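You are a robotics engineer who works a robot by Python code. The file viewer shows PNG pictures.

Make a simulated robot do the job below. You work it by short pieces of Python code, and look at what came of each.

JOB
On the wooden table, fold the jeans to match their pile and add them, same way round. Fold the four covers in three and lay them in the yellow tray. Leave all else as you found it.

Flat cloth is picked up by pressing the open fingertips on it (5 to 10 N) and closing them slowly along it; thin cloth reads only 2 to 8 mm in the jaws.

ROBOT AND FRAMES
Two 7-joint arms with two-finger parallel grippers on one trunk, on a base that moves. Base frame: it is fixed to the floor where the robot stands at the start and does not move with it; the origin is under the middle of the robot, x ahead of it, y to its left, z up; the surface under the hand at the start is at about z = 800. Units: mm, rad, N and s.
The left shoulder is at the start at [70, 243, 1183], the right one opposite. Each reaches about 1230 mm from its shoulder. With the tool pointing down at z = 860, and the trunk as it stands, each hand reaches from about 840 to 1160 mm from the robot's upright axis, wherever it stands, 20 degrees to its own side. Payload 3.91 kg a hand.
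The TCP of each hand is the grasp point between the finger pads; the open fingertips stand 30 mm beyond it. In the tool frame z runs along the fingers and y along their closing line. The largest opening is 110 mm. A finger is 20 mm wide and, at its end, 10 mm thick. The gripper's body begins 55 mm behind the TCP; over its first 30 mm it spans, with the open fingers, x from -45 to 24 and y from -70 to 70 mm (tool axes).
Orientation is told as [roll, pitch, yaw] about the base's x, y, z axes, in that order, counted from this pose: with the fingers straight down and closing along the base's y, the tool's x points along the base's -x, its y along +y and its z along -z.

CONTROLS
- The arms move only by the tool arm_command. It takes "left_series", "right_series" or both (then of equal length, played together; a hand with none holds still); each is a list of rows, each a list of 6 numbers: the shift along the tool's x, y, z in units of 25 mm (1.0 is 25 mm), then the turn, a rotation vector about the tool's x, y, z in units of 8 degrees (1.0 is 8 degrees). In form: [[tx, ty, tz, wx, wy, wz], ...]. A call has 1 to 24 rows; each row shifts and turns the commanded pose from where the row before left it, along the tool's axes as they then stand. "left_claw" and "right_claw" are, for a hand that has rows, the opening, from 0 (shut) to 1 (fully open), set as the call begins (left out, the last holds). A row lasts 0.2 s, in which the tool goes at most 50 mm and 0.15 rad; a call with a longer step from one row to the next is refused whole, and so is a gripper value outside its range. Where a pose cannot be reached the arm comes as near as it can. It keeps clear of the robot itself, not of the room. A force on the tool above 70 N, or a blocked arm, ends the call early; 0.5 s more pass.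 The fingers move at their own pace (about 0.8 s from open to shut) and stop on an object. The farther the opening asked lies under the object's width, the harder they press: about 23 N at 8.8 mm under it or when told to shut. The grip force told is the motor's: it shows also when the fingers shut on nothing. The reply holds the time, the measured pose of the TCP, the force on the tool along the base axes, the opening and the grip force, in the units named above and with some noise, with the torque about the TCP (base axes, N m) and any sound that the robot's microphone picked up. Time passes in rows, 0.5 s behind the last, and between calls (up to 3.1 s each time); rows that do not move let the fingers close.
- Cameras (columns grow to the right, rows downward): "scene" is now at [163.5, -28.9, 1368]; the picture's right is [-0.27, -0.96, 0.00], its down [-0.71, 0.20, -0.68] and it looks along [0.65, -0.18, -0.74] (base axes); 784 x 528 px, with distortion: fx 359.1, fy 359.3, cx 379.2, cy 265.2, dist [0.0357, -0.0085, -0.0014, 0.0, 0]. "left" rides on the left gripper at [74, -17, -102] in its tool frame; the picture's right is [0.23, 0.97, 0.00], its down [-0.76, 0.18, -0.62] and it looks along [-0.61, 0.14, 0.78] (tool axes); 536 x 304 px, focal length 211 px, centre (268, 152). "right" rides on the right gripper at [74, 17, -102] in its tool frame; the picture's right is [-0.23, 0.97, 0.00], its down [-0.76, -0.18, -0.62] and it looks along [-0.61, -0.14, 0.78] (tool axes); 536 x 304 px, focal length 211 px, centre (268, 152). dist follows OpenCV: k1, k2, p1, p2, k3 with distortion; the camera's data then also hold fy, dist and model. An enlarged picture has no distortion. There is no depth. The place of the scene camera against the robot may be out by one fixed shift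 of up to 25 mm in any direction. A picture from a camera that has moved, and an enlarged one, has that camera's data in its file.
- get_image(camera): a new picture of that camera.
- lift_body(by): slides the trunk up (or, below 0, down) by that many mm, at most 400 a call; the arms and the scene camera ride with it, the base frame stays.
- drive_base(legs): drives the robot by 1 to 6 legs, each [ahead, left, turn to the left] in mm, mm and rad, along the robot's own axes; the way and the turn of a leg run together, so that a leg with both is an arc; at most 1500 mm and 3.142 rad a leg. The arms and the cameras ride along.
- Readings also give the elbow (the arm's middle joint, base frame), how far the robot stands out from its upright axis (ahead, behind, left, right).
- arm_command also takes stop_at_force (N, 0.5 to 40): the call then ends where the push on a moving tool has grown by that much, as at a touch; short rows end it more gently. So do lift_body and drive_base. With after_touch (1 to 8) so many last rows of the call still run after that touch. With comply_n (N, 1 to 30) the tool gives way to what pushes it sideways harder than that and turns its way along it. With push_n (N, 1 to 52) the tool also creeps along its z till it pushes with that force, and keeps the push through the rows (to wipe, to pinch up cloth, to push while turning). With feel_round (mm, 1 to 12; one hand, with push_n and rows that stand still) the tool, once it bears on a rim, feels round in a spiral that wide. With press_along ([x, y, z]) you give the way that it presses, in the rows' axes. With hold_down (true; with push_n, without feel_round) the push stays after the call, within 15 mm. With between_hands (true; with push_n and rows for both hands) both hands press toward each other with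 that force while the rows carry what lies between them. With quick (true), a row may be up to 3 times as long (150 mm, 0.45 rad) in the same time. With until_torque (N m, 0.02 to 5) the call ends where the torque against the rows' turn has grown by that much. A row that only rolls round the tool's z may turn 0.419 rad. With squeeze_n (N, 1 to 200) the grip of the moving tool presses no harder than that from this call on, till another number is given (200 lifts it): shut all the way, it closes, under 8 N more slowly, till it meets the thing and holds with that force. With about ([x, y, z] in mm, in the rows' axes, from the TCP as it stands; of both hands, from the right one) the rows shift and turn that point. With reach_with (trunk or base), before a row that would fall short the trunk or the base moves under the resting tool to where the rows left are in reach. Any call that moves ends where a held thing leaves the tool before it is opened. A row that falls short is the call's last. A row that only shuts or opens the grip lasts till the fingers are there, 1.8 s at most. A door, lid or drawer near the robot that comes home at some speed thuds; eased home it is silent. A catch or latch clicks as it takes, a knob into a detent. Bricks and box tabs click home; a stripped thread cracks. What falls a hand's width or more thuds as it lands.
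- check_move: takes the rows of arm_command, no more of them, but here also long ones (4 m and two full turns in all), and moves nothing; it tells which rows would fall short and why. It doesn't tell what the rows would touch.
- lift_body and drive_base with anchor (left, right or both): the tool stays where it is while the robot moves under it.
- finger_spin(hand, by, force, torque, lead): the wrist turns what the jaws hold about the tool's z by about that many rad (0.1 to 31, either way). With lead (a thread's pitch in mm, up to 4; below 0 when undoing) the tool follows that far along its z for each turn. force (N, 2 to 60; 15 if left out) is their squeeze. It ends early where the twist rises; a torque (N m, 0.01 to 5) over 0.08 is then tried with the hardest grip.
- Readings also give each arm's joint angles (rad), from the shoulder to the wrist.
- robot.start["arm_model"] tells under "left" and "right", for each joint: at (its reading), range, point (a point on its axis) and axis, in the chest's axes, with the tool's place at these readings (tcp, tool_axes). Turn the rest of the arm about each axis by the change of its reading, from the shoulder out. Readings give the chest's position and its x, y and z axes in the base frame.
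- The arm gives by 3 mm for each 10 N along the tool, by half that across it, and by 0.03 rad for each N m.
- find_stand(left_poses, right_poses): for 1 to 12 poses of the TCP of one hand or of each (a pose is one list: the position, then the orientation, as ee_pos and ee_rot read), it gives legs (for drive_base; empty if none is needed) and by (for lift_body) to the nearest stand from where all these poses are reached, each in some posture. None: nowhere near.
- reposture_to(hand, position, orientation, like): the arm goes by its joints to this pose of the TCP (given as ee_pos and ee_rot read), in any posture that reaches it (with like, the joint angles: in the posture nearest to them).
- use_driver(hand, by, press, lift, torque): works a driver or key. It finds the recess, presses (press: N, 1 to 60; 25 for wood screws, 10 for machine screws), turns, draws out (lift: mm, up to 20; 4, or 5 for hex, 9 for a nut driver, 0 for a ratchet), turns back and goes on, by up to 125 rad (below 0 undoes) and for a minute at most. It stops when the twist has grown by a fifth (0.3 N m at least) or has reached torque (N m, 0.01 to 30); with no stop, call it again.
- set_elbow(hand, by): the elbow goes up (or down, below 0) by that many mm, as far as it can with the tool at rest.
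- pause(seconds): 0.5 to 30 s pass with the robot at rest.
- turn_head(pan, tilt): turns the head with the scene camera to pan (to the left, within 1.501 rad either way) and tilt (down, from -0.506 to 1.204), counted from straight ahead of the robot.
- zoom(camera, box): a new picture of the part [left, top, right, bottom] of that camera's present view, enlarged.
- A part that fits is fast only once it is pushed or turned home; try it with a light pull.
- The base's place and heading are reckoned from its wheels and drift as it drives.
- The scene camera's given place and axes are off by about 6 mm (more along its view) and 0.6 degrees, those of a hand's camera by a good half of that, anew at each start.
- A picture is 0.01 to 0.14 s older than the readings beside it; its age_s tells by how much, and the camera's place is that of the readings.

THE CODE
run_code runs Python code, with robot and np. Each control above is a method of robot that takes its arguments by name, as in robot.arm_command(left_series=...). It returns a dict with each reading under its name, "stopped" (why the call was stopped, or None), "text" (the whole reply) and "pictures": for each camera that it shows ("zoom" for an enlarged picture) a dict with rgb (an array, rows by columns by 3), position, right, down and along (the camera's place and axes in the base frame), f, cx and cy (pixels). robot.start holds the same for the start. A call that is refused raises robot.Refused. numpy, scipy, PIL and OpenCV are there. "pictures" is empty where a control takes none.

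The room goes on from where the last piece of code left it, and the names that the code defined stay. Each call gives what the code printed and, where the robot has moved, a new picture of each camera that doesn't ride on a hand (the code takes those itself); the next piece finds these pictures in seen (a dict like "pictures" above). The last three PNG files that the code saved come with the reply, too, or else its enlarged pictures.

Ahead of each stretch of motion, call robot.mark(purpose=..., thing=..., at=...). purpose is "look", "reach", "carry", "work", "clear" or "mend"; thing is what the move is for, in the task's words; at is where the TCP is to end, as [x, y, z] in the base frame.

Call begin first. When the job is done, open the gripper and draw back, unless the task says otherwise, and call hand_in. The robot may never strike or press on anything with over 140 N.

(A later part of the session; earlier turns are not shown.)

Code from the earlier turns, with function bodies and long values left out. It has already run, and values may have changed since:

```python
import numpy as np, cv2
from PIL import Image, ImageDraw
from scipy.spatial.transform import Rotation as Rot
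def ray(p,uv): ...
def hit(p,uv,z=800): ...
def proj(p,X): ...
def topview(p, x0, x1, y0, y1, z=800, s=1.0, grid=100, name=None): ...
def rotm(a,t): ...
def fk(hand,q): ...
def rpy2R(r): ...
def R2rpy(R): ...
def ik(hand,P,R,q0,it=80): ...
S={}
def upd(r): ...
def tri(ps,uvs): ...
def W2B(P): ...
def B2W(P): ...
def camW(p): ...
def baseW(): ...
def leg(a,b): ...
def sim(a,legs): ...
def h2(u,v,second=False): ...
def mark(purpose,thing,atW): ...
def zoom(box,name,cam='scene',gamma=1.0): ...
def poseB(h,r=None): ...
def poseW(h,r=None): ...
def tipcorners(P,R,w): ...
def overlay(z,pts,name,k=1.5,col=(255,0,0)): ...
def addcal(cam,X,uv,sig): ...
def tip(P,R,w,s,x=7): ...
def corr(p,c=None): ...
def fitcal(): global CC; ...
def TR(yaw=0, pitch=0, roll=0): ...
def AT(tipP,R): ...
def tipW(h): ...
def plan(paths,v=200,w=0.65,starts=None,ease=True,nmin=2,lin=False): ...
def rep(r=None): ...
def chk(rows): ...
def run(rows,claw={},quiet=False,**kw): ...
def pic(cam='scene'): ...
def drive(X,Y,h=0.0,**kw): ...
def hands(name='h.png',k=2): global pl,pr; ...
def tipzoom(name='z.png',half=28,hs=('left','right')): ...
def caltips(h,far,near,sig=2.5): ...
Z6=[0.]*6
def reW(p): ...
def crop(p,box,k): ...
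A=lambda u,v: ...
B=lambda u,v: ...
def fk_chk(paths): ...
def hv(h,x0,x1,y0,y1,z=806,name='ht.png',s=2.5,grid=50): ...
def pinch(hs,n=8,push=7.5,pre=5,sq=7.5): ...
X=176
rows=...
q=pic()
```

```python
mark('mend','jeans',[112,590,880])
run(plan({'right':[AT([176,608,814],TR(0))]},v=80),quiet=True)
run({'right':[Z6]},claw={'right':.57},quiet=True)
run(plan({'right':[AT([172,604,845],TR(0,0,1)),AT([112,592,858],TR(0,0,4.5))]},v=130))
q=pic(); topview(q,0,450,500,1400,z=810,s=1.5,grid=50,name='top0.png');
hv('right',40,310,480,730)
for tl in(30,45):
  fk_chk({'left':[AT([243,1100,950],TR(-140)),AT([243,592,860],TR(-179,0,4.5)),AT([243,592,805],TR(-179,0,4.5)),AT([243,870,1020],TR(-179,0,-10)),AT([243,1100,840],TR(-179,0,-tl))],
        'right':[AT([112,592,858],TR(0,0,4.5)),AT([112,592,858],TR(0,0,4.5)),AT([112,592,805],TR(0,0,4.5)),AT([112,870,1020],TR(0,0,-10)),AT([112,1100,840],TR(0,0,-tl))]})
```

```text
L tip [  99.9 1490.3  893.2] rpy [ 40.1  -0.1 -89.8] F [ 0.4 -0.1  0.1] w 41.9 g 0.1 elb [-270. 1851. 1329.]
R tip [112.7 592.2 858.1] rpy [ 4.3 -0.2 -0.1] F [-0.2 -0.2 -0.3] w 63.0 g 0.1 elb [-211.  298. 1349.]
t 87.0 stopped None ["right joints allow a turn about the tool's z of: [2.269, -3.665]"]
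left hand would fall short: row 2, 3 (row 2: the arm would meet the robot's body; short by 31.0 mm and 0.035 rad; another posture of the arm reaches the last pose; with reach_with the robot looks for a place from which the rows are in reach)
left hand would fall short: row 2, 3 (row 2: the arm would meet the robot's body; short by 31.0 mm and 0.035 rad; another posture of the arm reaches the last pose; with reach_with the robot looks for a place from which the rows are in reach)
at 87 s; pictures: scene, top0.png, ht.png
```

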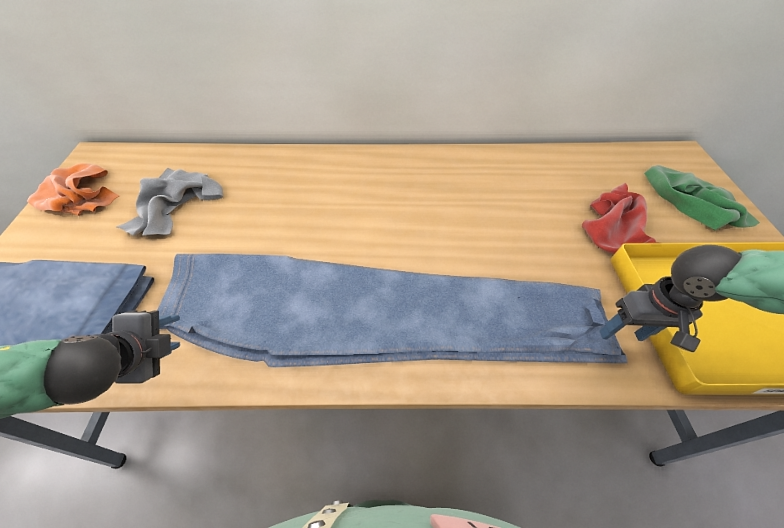

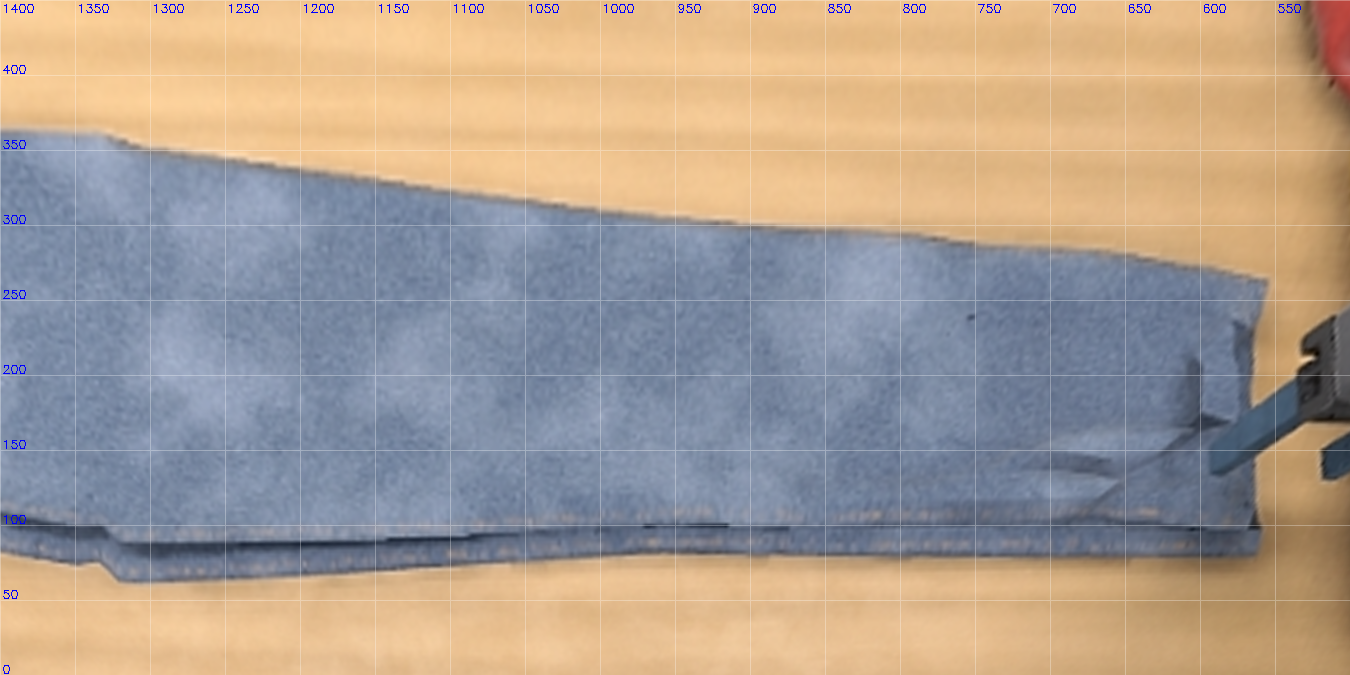

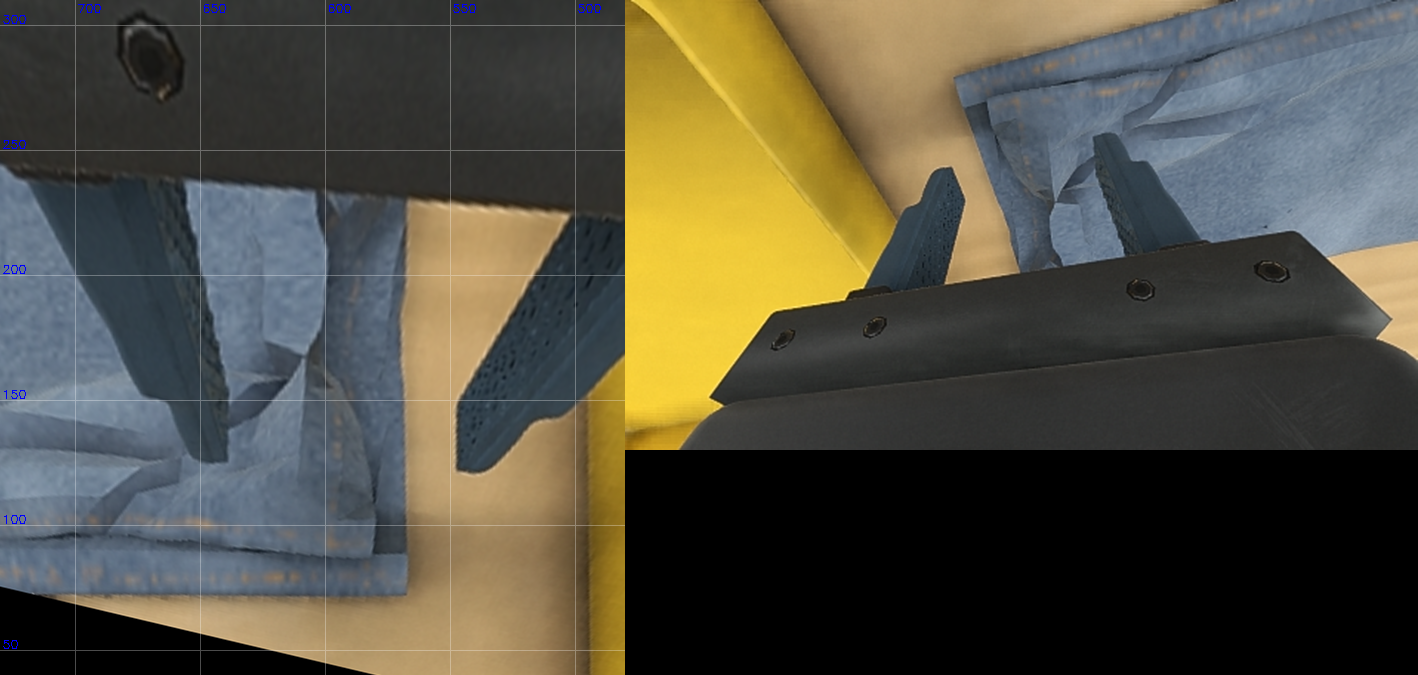

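```python
def virt(stand,ws):
    # poses as they would be seen from the present stand if the robot stood at 'stand'
    b=baseW(); Rz=Rot.from_euler('z',b[2]-stand[2]).as_matrix()
    return [(Rz@(P-[stand[0],stand[1],0])+[b[0],b[1],0],Rz@R) for P,R in ws]
def hemplan(tl,xn=102,xf=243):
    return ([AT([xf,900,950],TR(-140)),AT([xf,592,860],TR(-179,0,4.5)),AT([xf,592,805],TR(-179,0,4.5)),AT([xf,720,950],TR(-179,0,4)),AT([xf,870,1020],TR(-179,0,-10)),AT([xf,1000,950],TR(-179,0,-tl*.7)),AT([xf,1100,840],TR(-179,0,-tl))],
     [AT([xn,592,858],TR(0,0,4.5)),AT([xn,592,858],TR(0,0,4.5)),AT([xn,592,805],TR(0,0,4.5)),AT([xn,720,950],TR(0,0,4)),AT([xn,870,1020],TR(0,0,-10)),AT([xn,1000,950],TR(0,0,-tl*.7)),AT([xn,1100,840],TR(0,0,-tl))])
for stand in([-382,980,0],[-382,900,0],[-400,1072,-.3],[-400,1000,-.3]):
    L,R_=hemplan(45); print(stand,end=' ')
    fk_chk({'left':virt(stand,L),'right':virt(stand,R_)})
```

```text
[-382, 980, 0] every row is in reach
[-382, 900, 0] every row is in reach
[-400, 1072, -0.3] every row is in reach
[-400, 1000, -0.3] every row is in reach
at 87 s; pictures: scene
```

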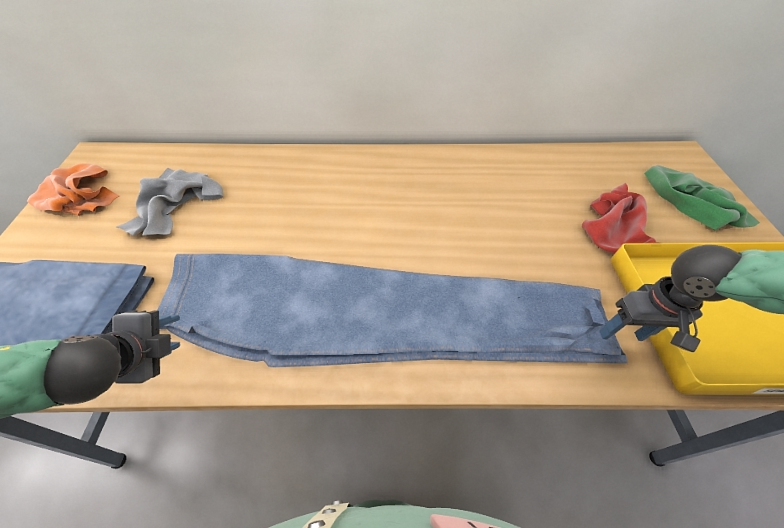

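```python
mark('reach','jeans',[243,592,888])
drive(-400,1040,-.3,anchor='right'); rep()
rows=plan({'left':[AT([240,900,920],TR(-145,8)),AT([243,594,858],TR(-179,0,4.5))]},v=230,w=.72)
if 'every row' in chk(rows): run(rows,claw={'left':.57})
a=topview(pic('left'),40,310,480,730,z=805,s=2.5,grid=50); b=topview(pic('right'),40,310,480,730,z=805,s=2.5,grid=50)
Image.fromarray(np.hstack([a,b])).save('ht.png')
q=pic(); topview(q,0,450,400,1400,z=810,s=1.3,grid=50,name='top0.png');
```

```text
base [-4.034170e+02  1.039584e+03 -3.110000e-01] None []
L tip [ 186.5 1294.1  892.6] rpy [  40.1   -0.2 -107.5] F [ 0.4 -0.4  0. ] w 41.9 g 0.0 elb [ -57. 1750. 1330.]
R tip [107.8 587.8 857.8] rpy [ 4.3  0.2 -0.7] F [-0.1 -0.  -0.2] w 63.0 g 0.0 elb [-228.  281. 1321.]
17 rows: every row is in reach
L tip [243.2 593.2 858.8] rpy [  -4.6    0.2 -179. ] F [-0.2  0.3 -0.1] w 62.8 g 0.0 elb [ 199. 1078. 1153.]
R tip [107.3 586.9 857.8] rpy [ 4.4  0.1 -0.7] F [ 0.1  0.1 -0.1] w 63.0 g 0.1 elb [-228.  280. 1322.]
t 94.3 stopped None ["left joints allow a turn about the tool's z of: [1.396, -5.061]"]
at 94 s; pictures: scene, ht.png, top0.png
```

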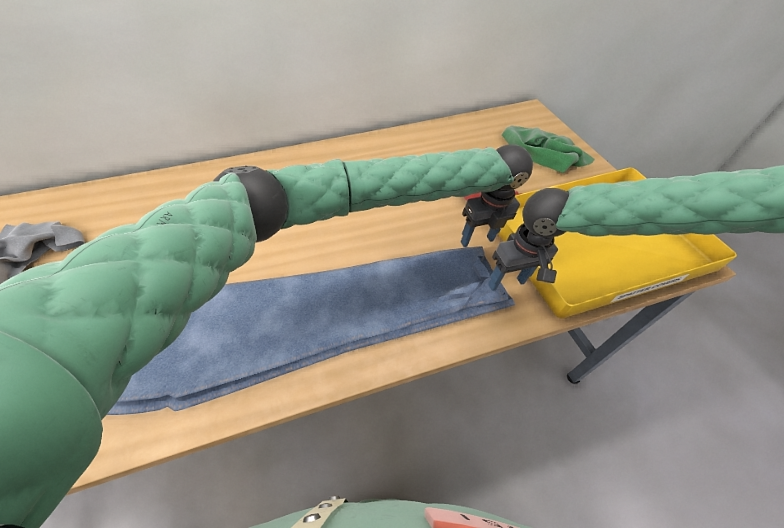

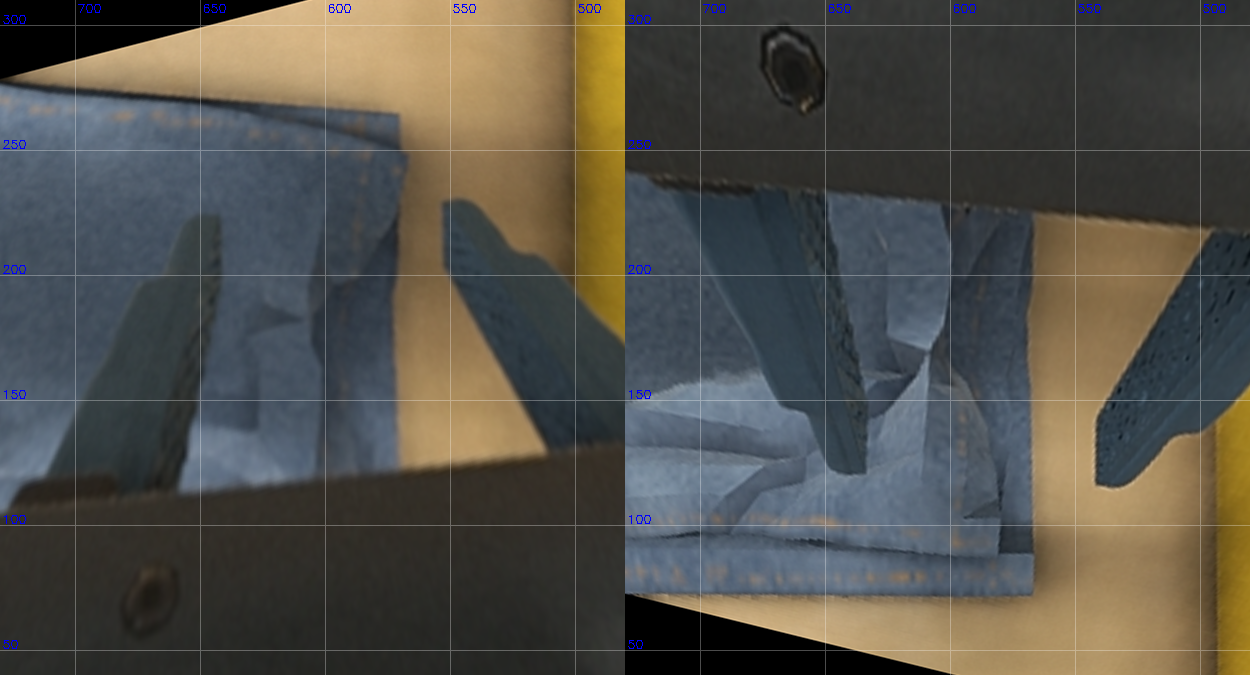

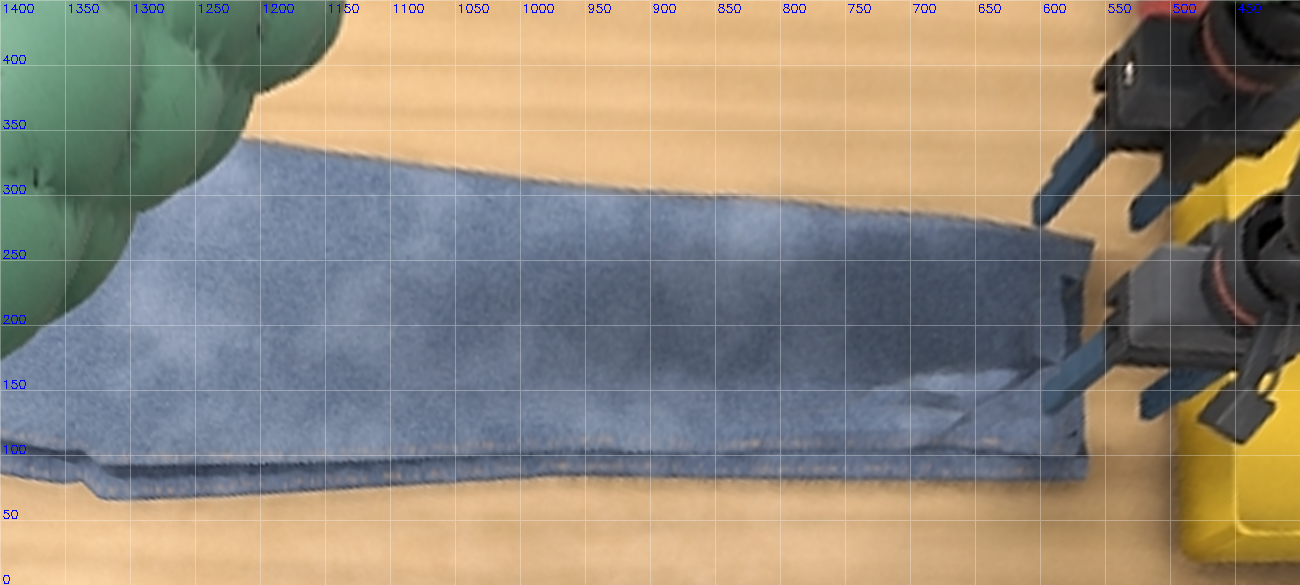

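```python
def edgerows(h,din,travel,dtilt,n):
    # slide the fingertips 'travel' mm along din (unit, level) while leaning them dtilt deg more toward din
    P,R=poseW(h); T=P+30*R[:,2]; din=np.array(din,float); ax=np.cross([0,0,-1.],din)
    rows=[]; a=(P,R)
    for i in range(1,n+1):
        f=i/n; Ri=Rot.from_rotvec(ax*np.radians(dtilt)*f**1.5).as_matrix()@R; b=AT(T+din*travel*f,Ri)
        rows.append([float(x) for x in np.r_[a[1].T@(b[0]-a[0])/25,Rot.from_matrix(a[1].T@b[1]).as_rotvec()/np.radians(8)]]); a=b
    return rows
def edgepinch(dins,travel=25,dtilt=4.5,n=23,push=8,pre=5,firm=True):
    hs=list(dins)
    if pre:
        run({h:[Z6]*pre for h in hs},push_n=push,quiet=True)
        print('pressed',[(tipW(h).round(1),S[h+'_wrist_force'],S[h+'_wrist_torque']) for h in hs])
    run({h:edgerows(h,dins[h],travel,dtilt,n) for h in hs},claw={h:0 for h in hs},push_n=push,squeeze_n=7.5,quiet=True)
    print('soft',S['time'],[(tipW(h).round(1),S[h+'_width'],S[h+'_gripper_force']) for h in hs])
    if firm: return run({h:[Z6]*2 for h in hs},claw={h:0 for h in hs},squeeze_n=200)
mark('reach','jeans',[242,593,836])
run(plan({'left':[AT([242,595,810],TR(-179,0,4.5))],'right':[AT([103,593,810],TR(0,0,4.5))]},v=100),quiet=True)
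mark('work','jeans',[242,617,834])
edgepinch({'left':[0,1,0],'right':[0,1,0]},firm=False)
hands()
zoom([440,220,560,320],'z.png',gamma=.75);
```

```text
pressed [(array([242. , 595.6, 803.2]), [0.9, 0.7, 8.5], [0.08, 0.11, 0.01]), (array([102.8, 592.7, 803.1]), [-1.2, 1.7, 9.2], [0.07, 0.22, -0.02])]
soft 102.8 [(array([240.9, 619.5, 803.9]), 15.4, 6.4), (array([103.6, 617.8, 803.6]), 11.5, 5.5)]
at 103 s; pictures: scene, h.png, z.png
```

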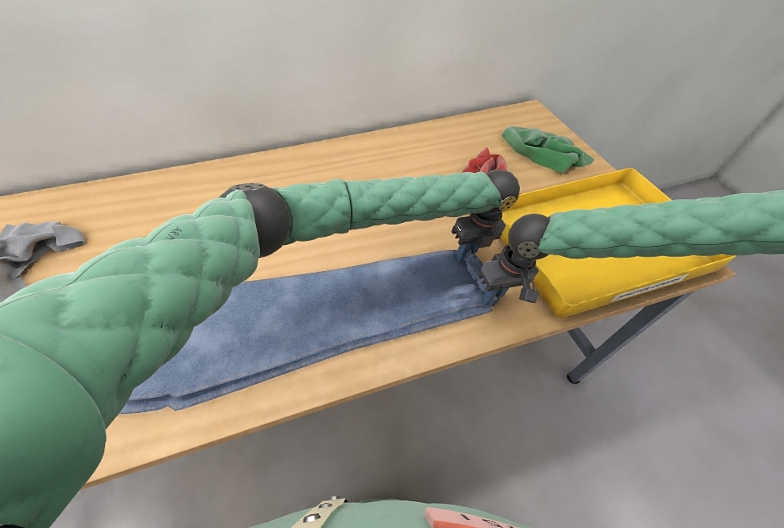

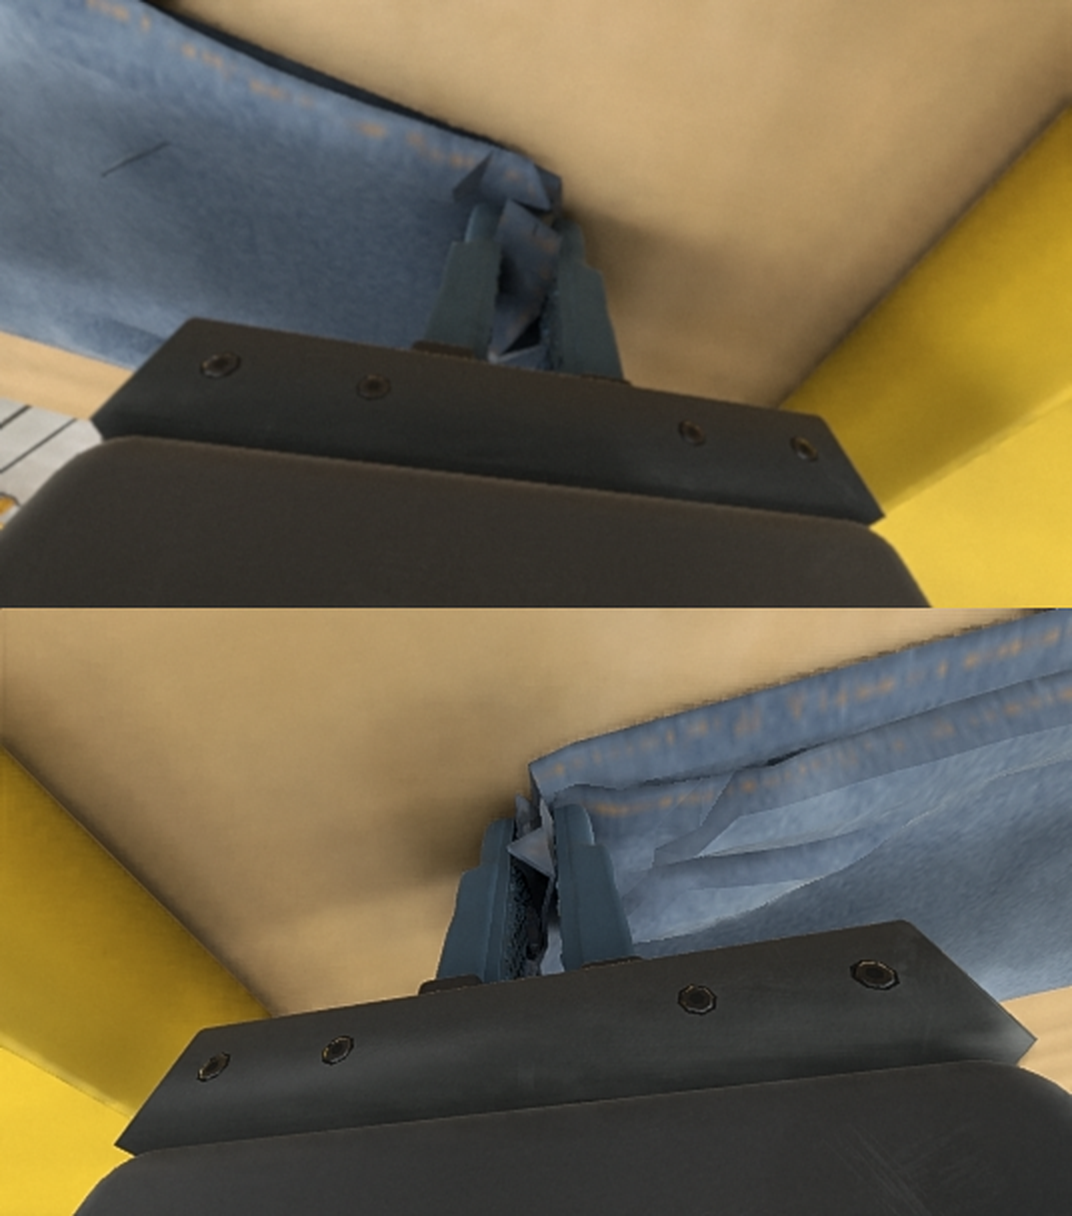

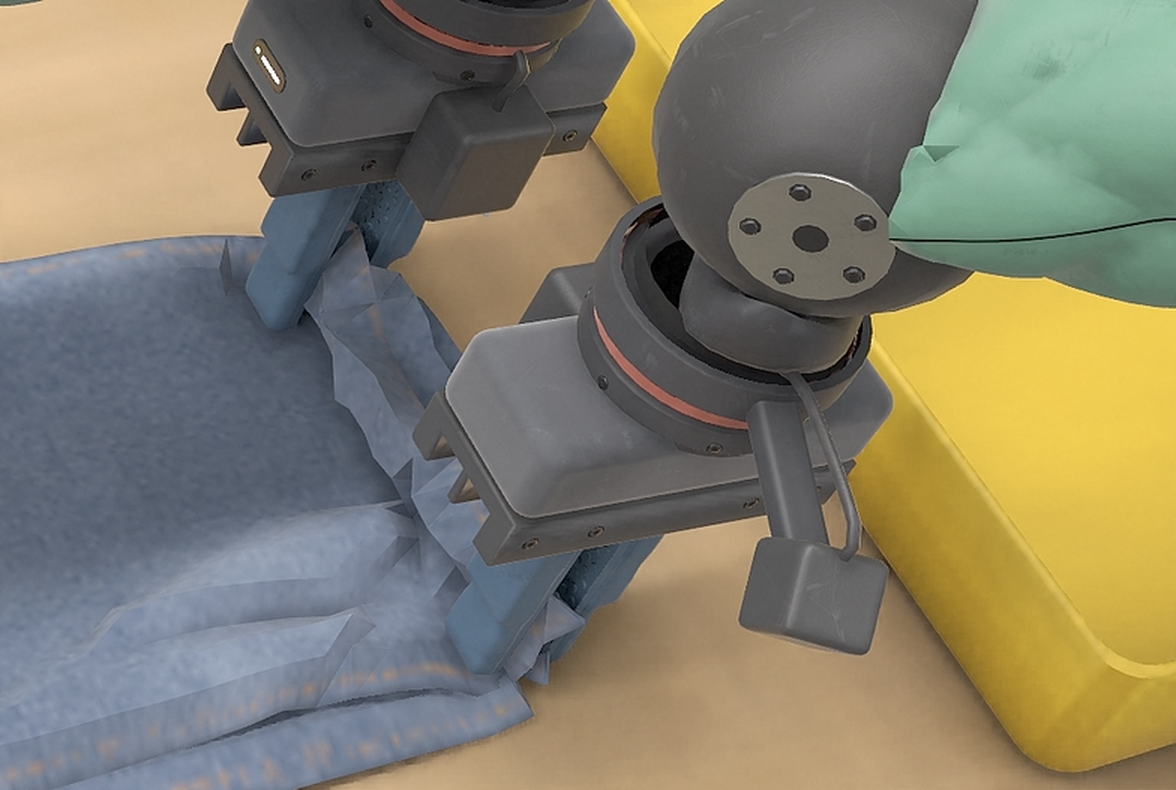

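```python
def firm(hs): return run({h:[Z6]*2 for h in hs},claw={h:0 for h in hs},squeeze_n=200,quiet=True)
mark('work','jeans',[242,690,975])
firm(['left','right'])
XN,XF=102,243
def two(pts):
    return {'left':[AT([XF,y,805+h],TR(-179,0,t)) for y,h,t in pts],'right':[AT([XN,y,805+h],TR(0,0,t)) for y,h,t in pts]}
run(plan(two([(636,60,8),(690,135,5)]),v=130))
hands()
zoom([380,190,560,340],'z.png',gamma=.75);
```

```text
L tip [242.9 692.2 936.2] rpy [  -5.3    0.2 -178.9] F [-0.8  0.3 -0.4] w 9.2 g 17.7 elb [ 235. 1179. 1173.]
R tip [100.6 691.6 936.5] rpy [5.1 0.3 0.2] F [ 0.7  0.1 -0.5] w 7.6 g 15.8 elb [-183.  296. 1333.]
t 106.3 stopped None ["left joints allow a turn about the tool's z of: [1.571, -4.712]", "right joints allow a turn about the tool's z of: [2.094, -4.014]"]
at 106 s; pictures: scene, h.png, z.png
```

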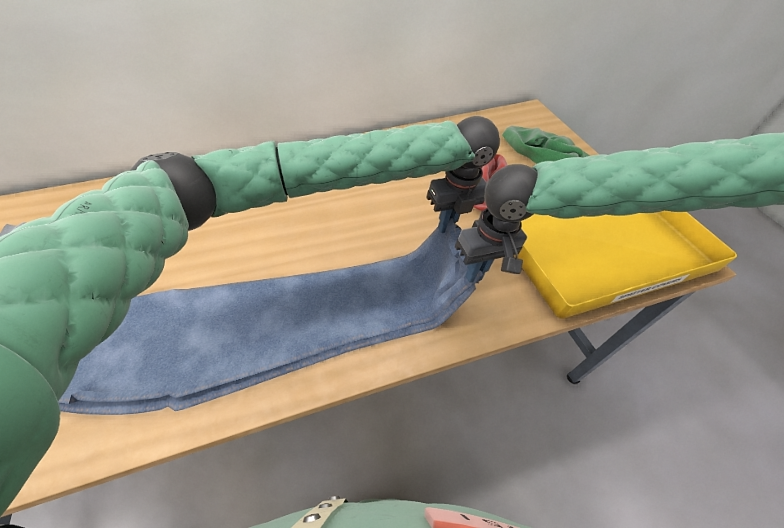

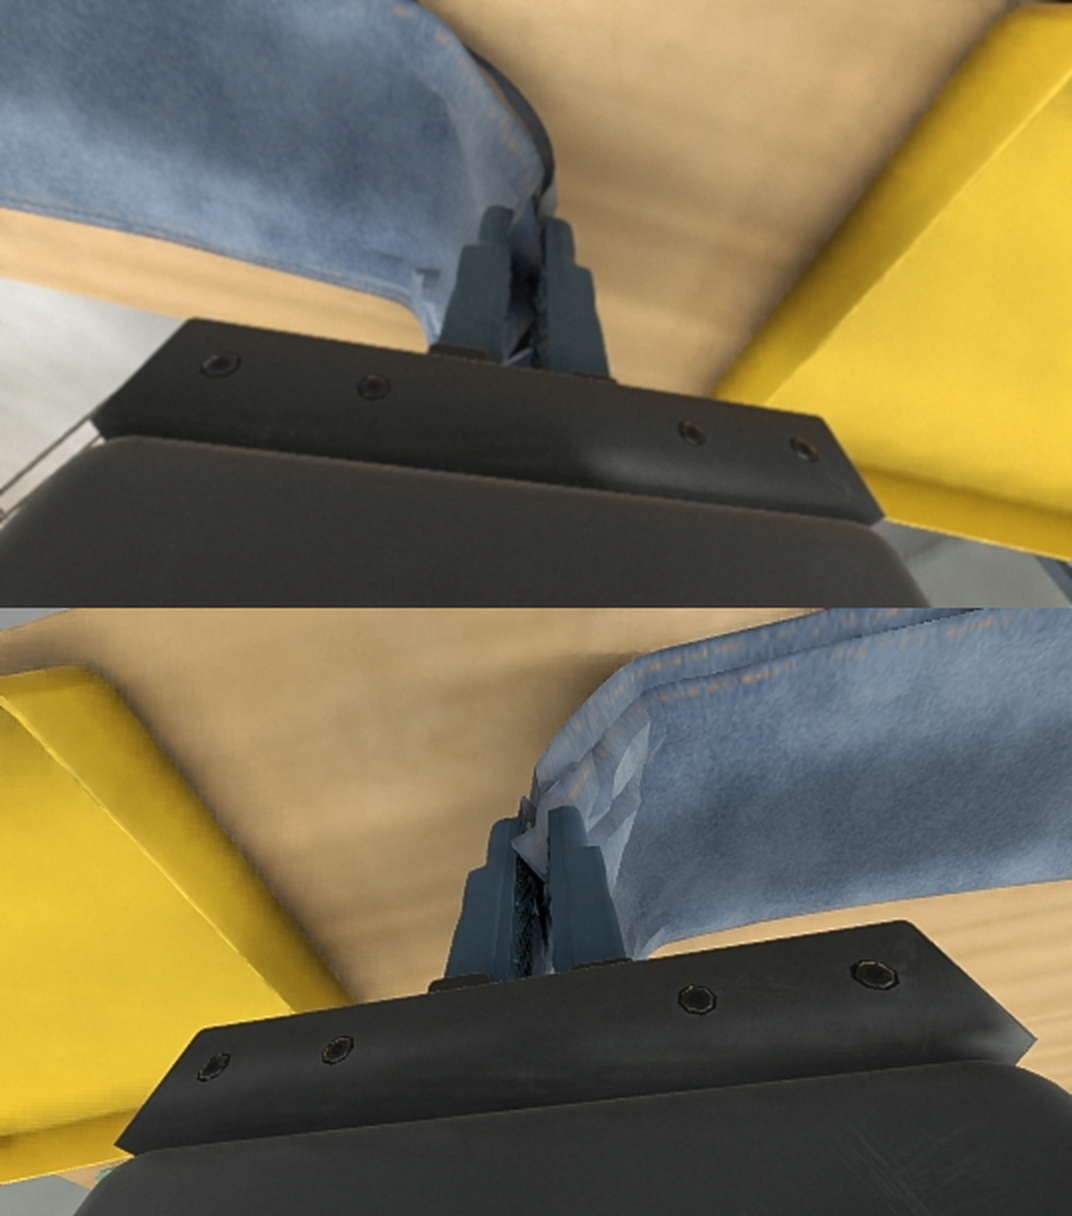

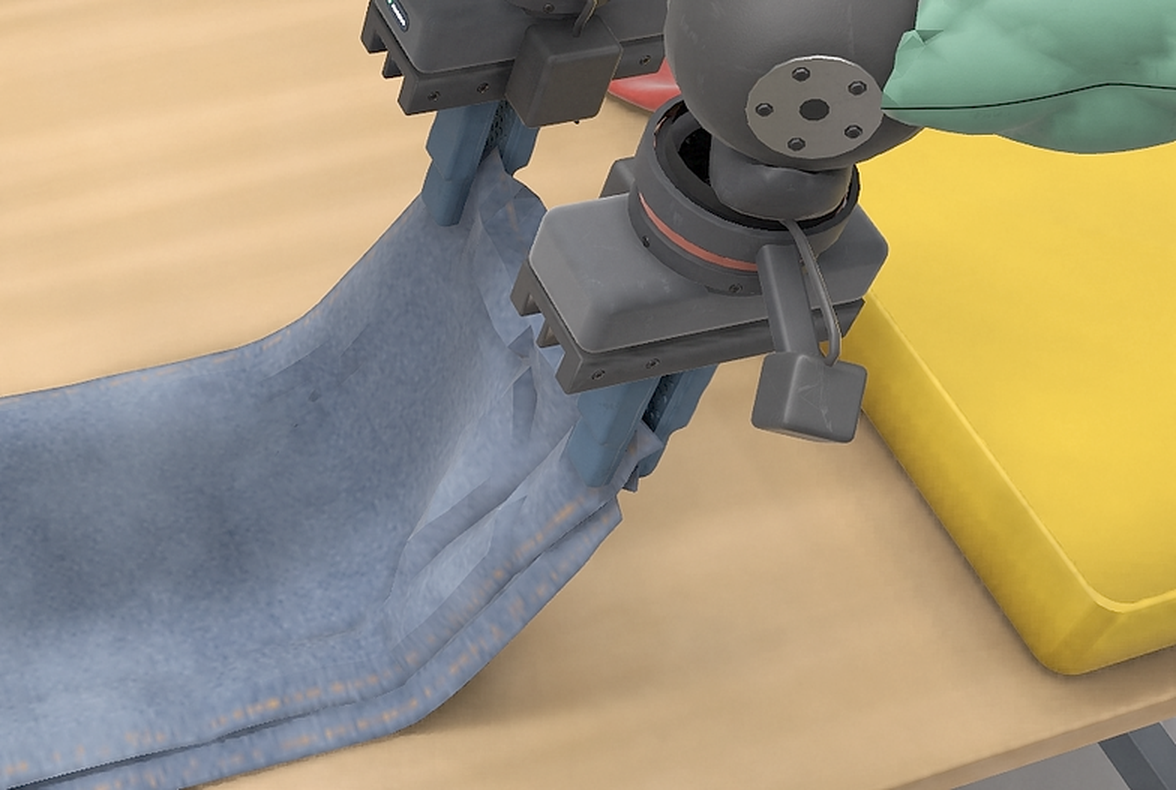

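```python
mark('work','jeans',[243,1117,858])
rows=plan(two([(790,200,-2),(885,215,-12),(985,168,-26),(1060,88,-38),(1095,33,-45)]),v=160)
if 'every row' in chk(rows): run(rows)
q=pic(); topview(q,0,450,600,1500,z=812,s=1.5,grid=50,name='top0.png');
hands()
```

```text
18 rows: every row is in reach
L tip [ 241.  1094.3  835.2] rpy [  45.1   -0.8 -179.1] F [-0.3  0.1  0.3] w 8.2 g 15.7 elb [  33. 1664. 1191.]
R tip [ 101.9 1094.5  834.8] rpy [-45.4  -0.1   0.1] F [ 0.  -1.  -0.5] w 7.0 g 14.0 elb [ 115.  813. 1243.]
t 111.0 stopped None ["left joints allow a turn about the tool's z of: [0.698, -5.236]", "right joints allow a turn about the tool's z of: [1.222, -4.538]"]
at 111 s; pictures: scene, top0.png, h.png
```

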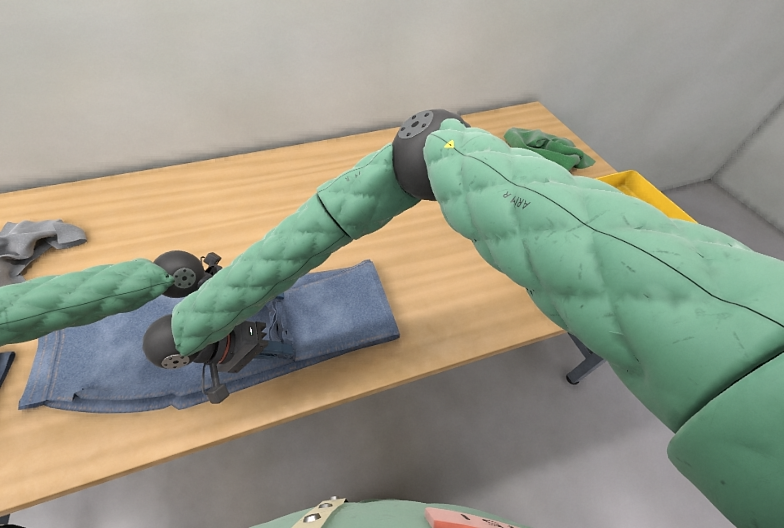

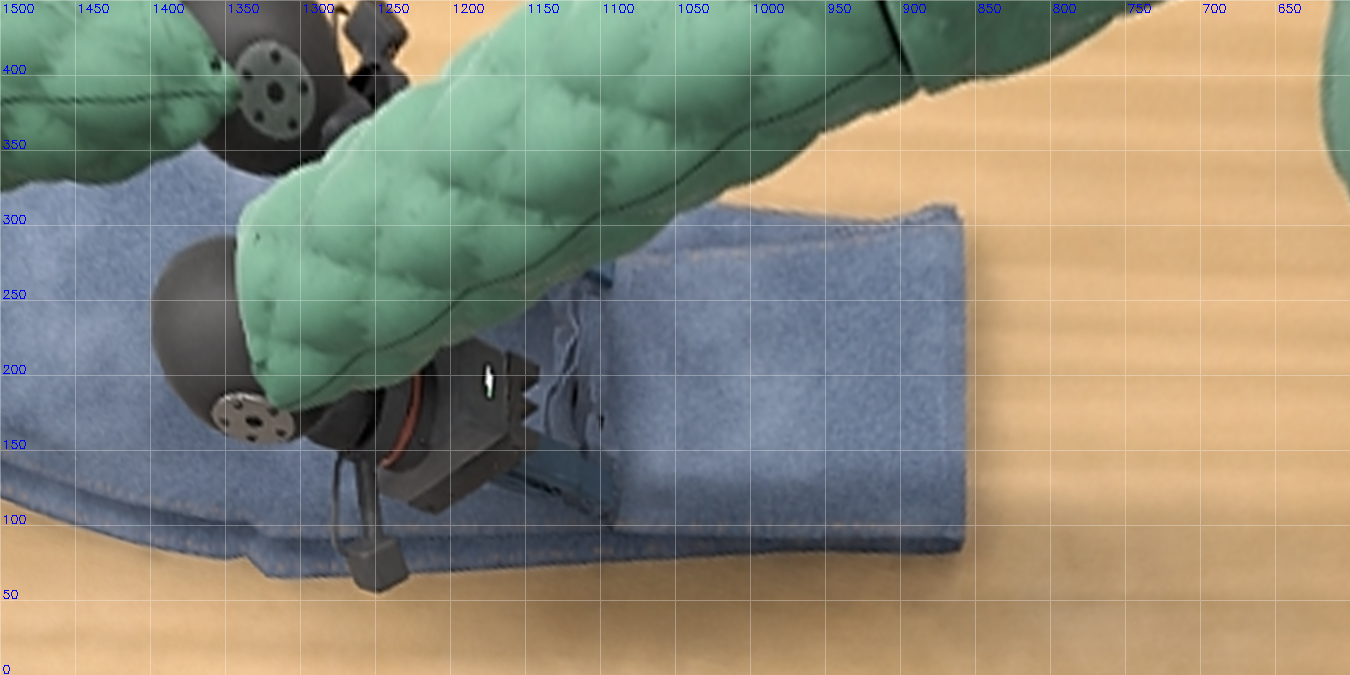

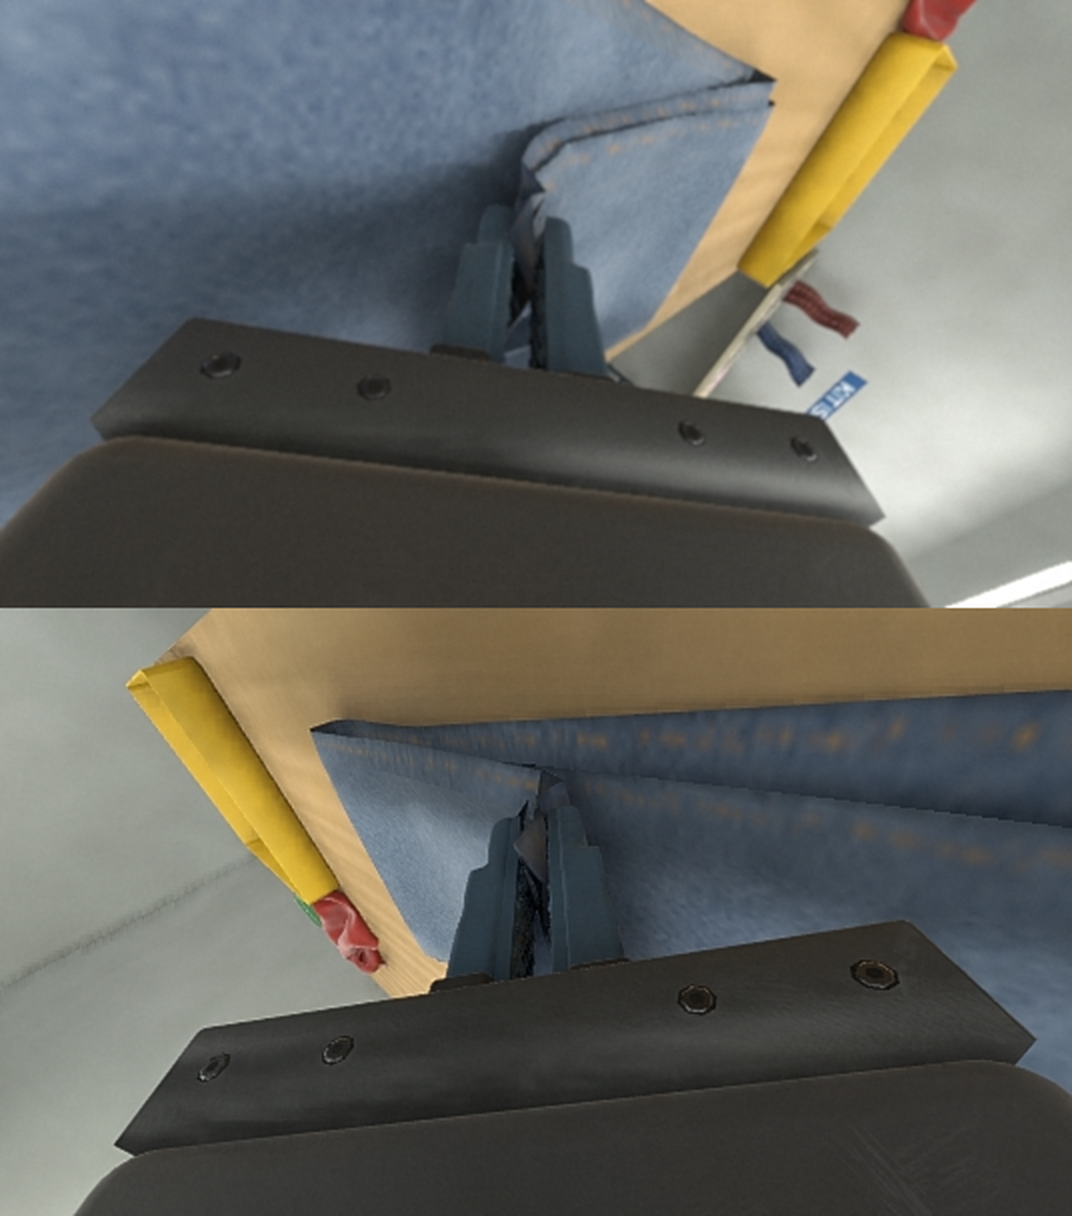

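```python
mark('clear','jeans',[243,1200,930])
run({'left':[Z6],'right':[Z6]},claw={'left':.36,'right':.36},quiet=True)
run(plan(two([(1135,42,-45),(1175,95,-25)]),v=150))
q=pic(); topview(q,0,450,700,1700,z=812,s=1.4,grid=50,name='top0.png');
hands()
```

```text
L tip [ 243.  1173.4  900.7] rpy [  25.2   -0.3 -179. ] F [-0.6  0.2  0.3] w 39.1 g 0.1 elb [  23. 1694. 1255.]
R tip [ 101.1 1173.1  900.7] rpy [-25.2  -0.3   0.1] F [ 0.  -0.2 -0.3] w 40.0 g 0.0 elb [ 121.  790. 1266.]
t 114.2 stopped None ["left joints allow a turn about the tool's z of: [0.873, -5.061]", "right joints allow a turn about the tool's z of: [1.396, -4.712]"]
at 114 s; pictures: scene, top0.png, h.png
```

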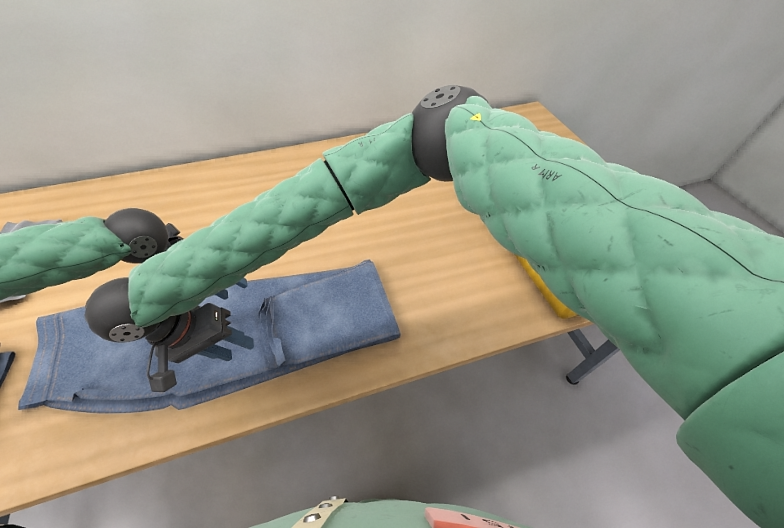

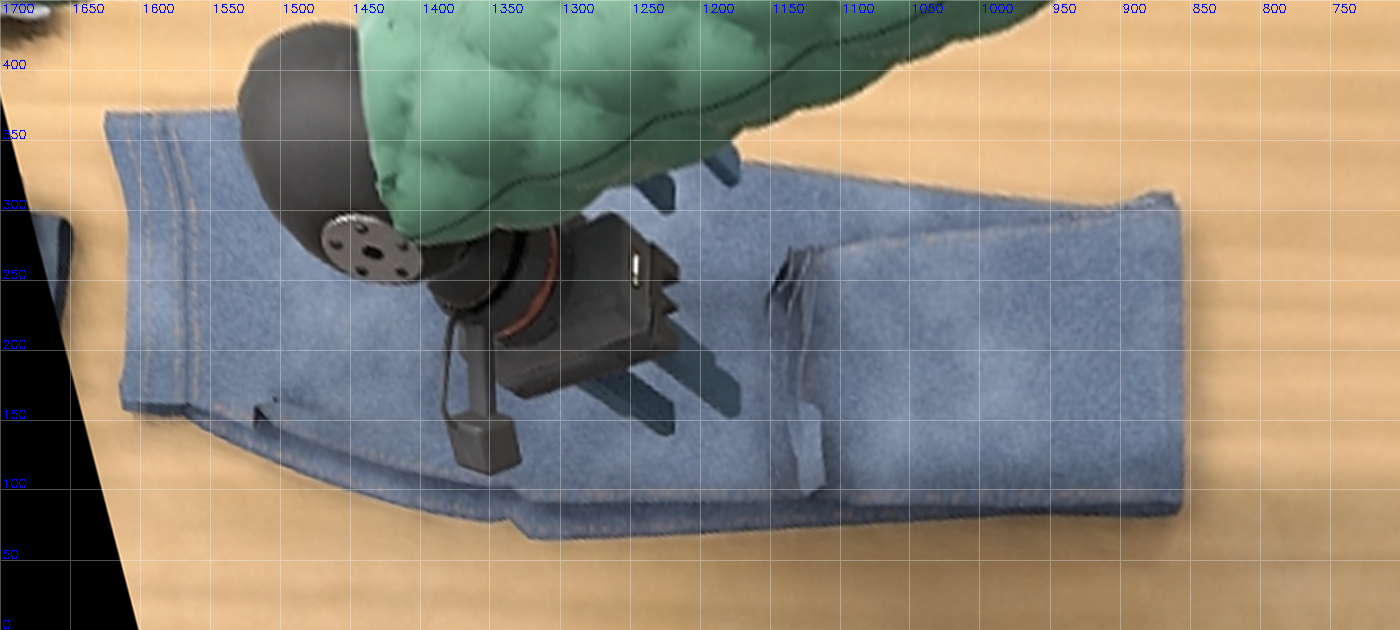

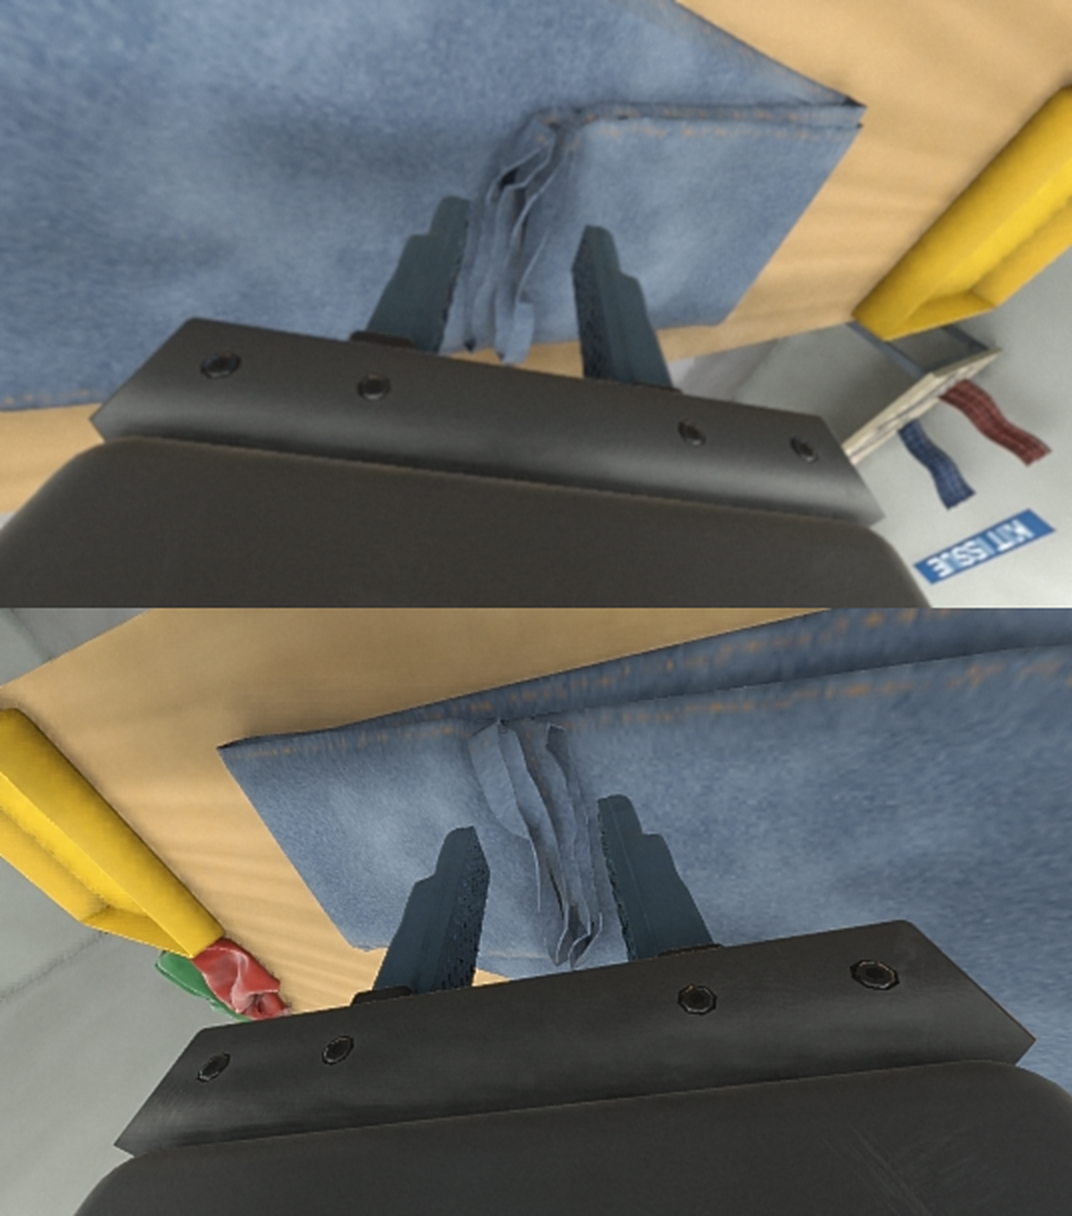

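```python
zoom([230,275,330,385],'z.png',gamma=.75);
zr=zoom([200,30,340,200],'z2.png',cam='right',gamma=.7);
zl=zoom([200,30,340,200],'z3.png',cam='left',gamma=.7);
```

```text
at 114 s; pictures: z.png, z2.png, z3.png
```

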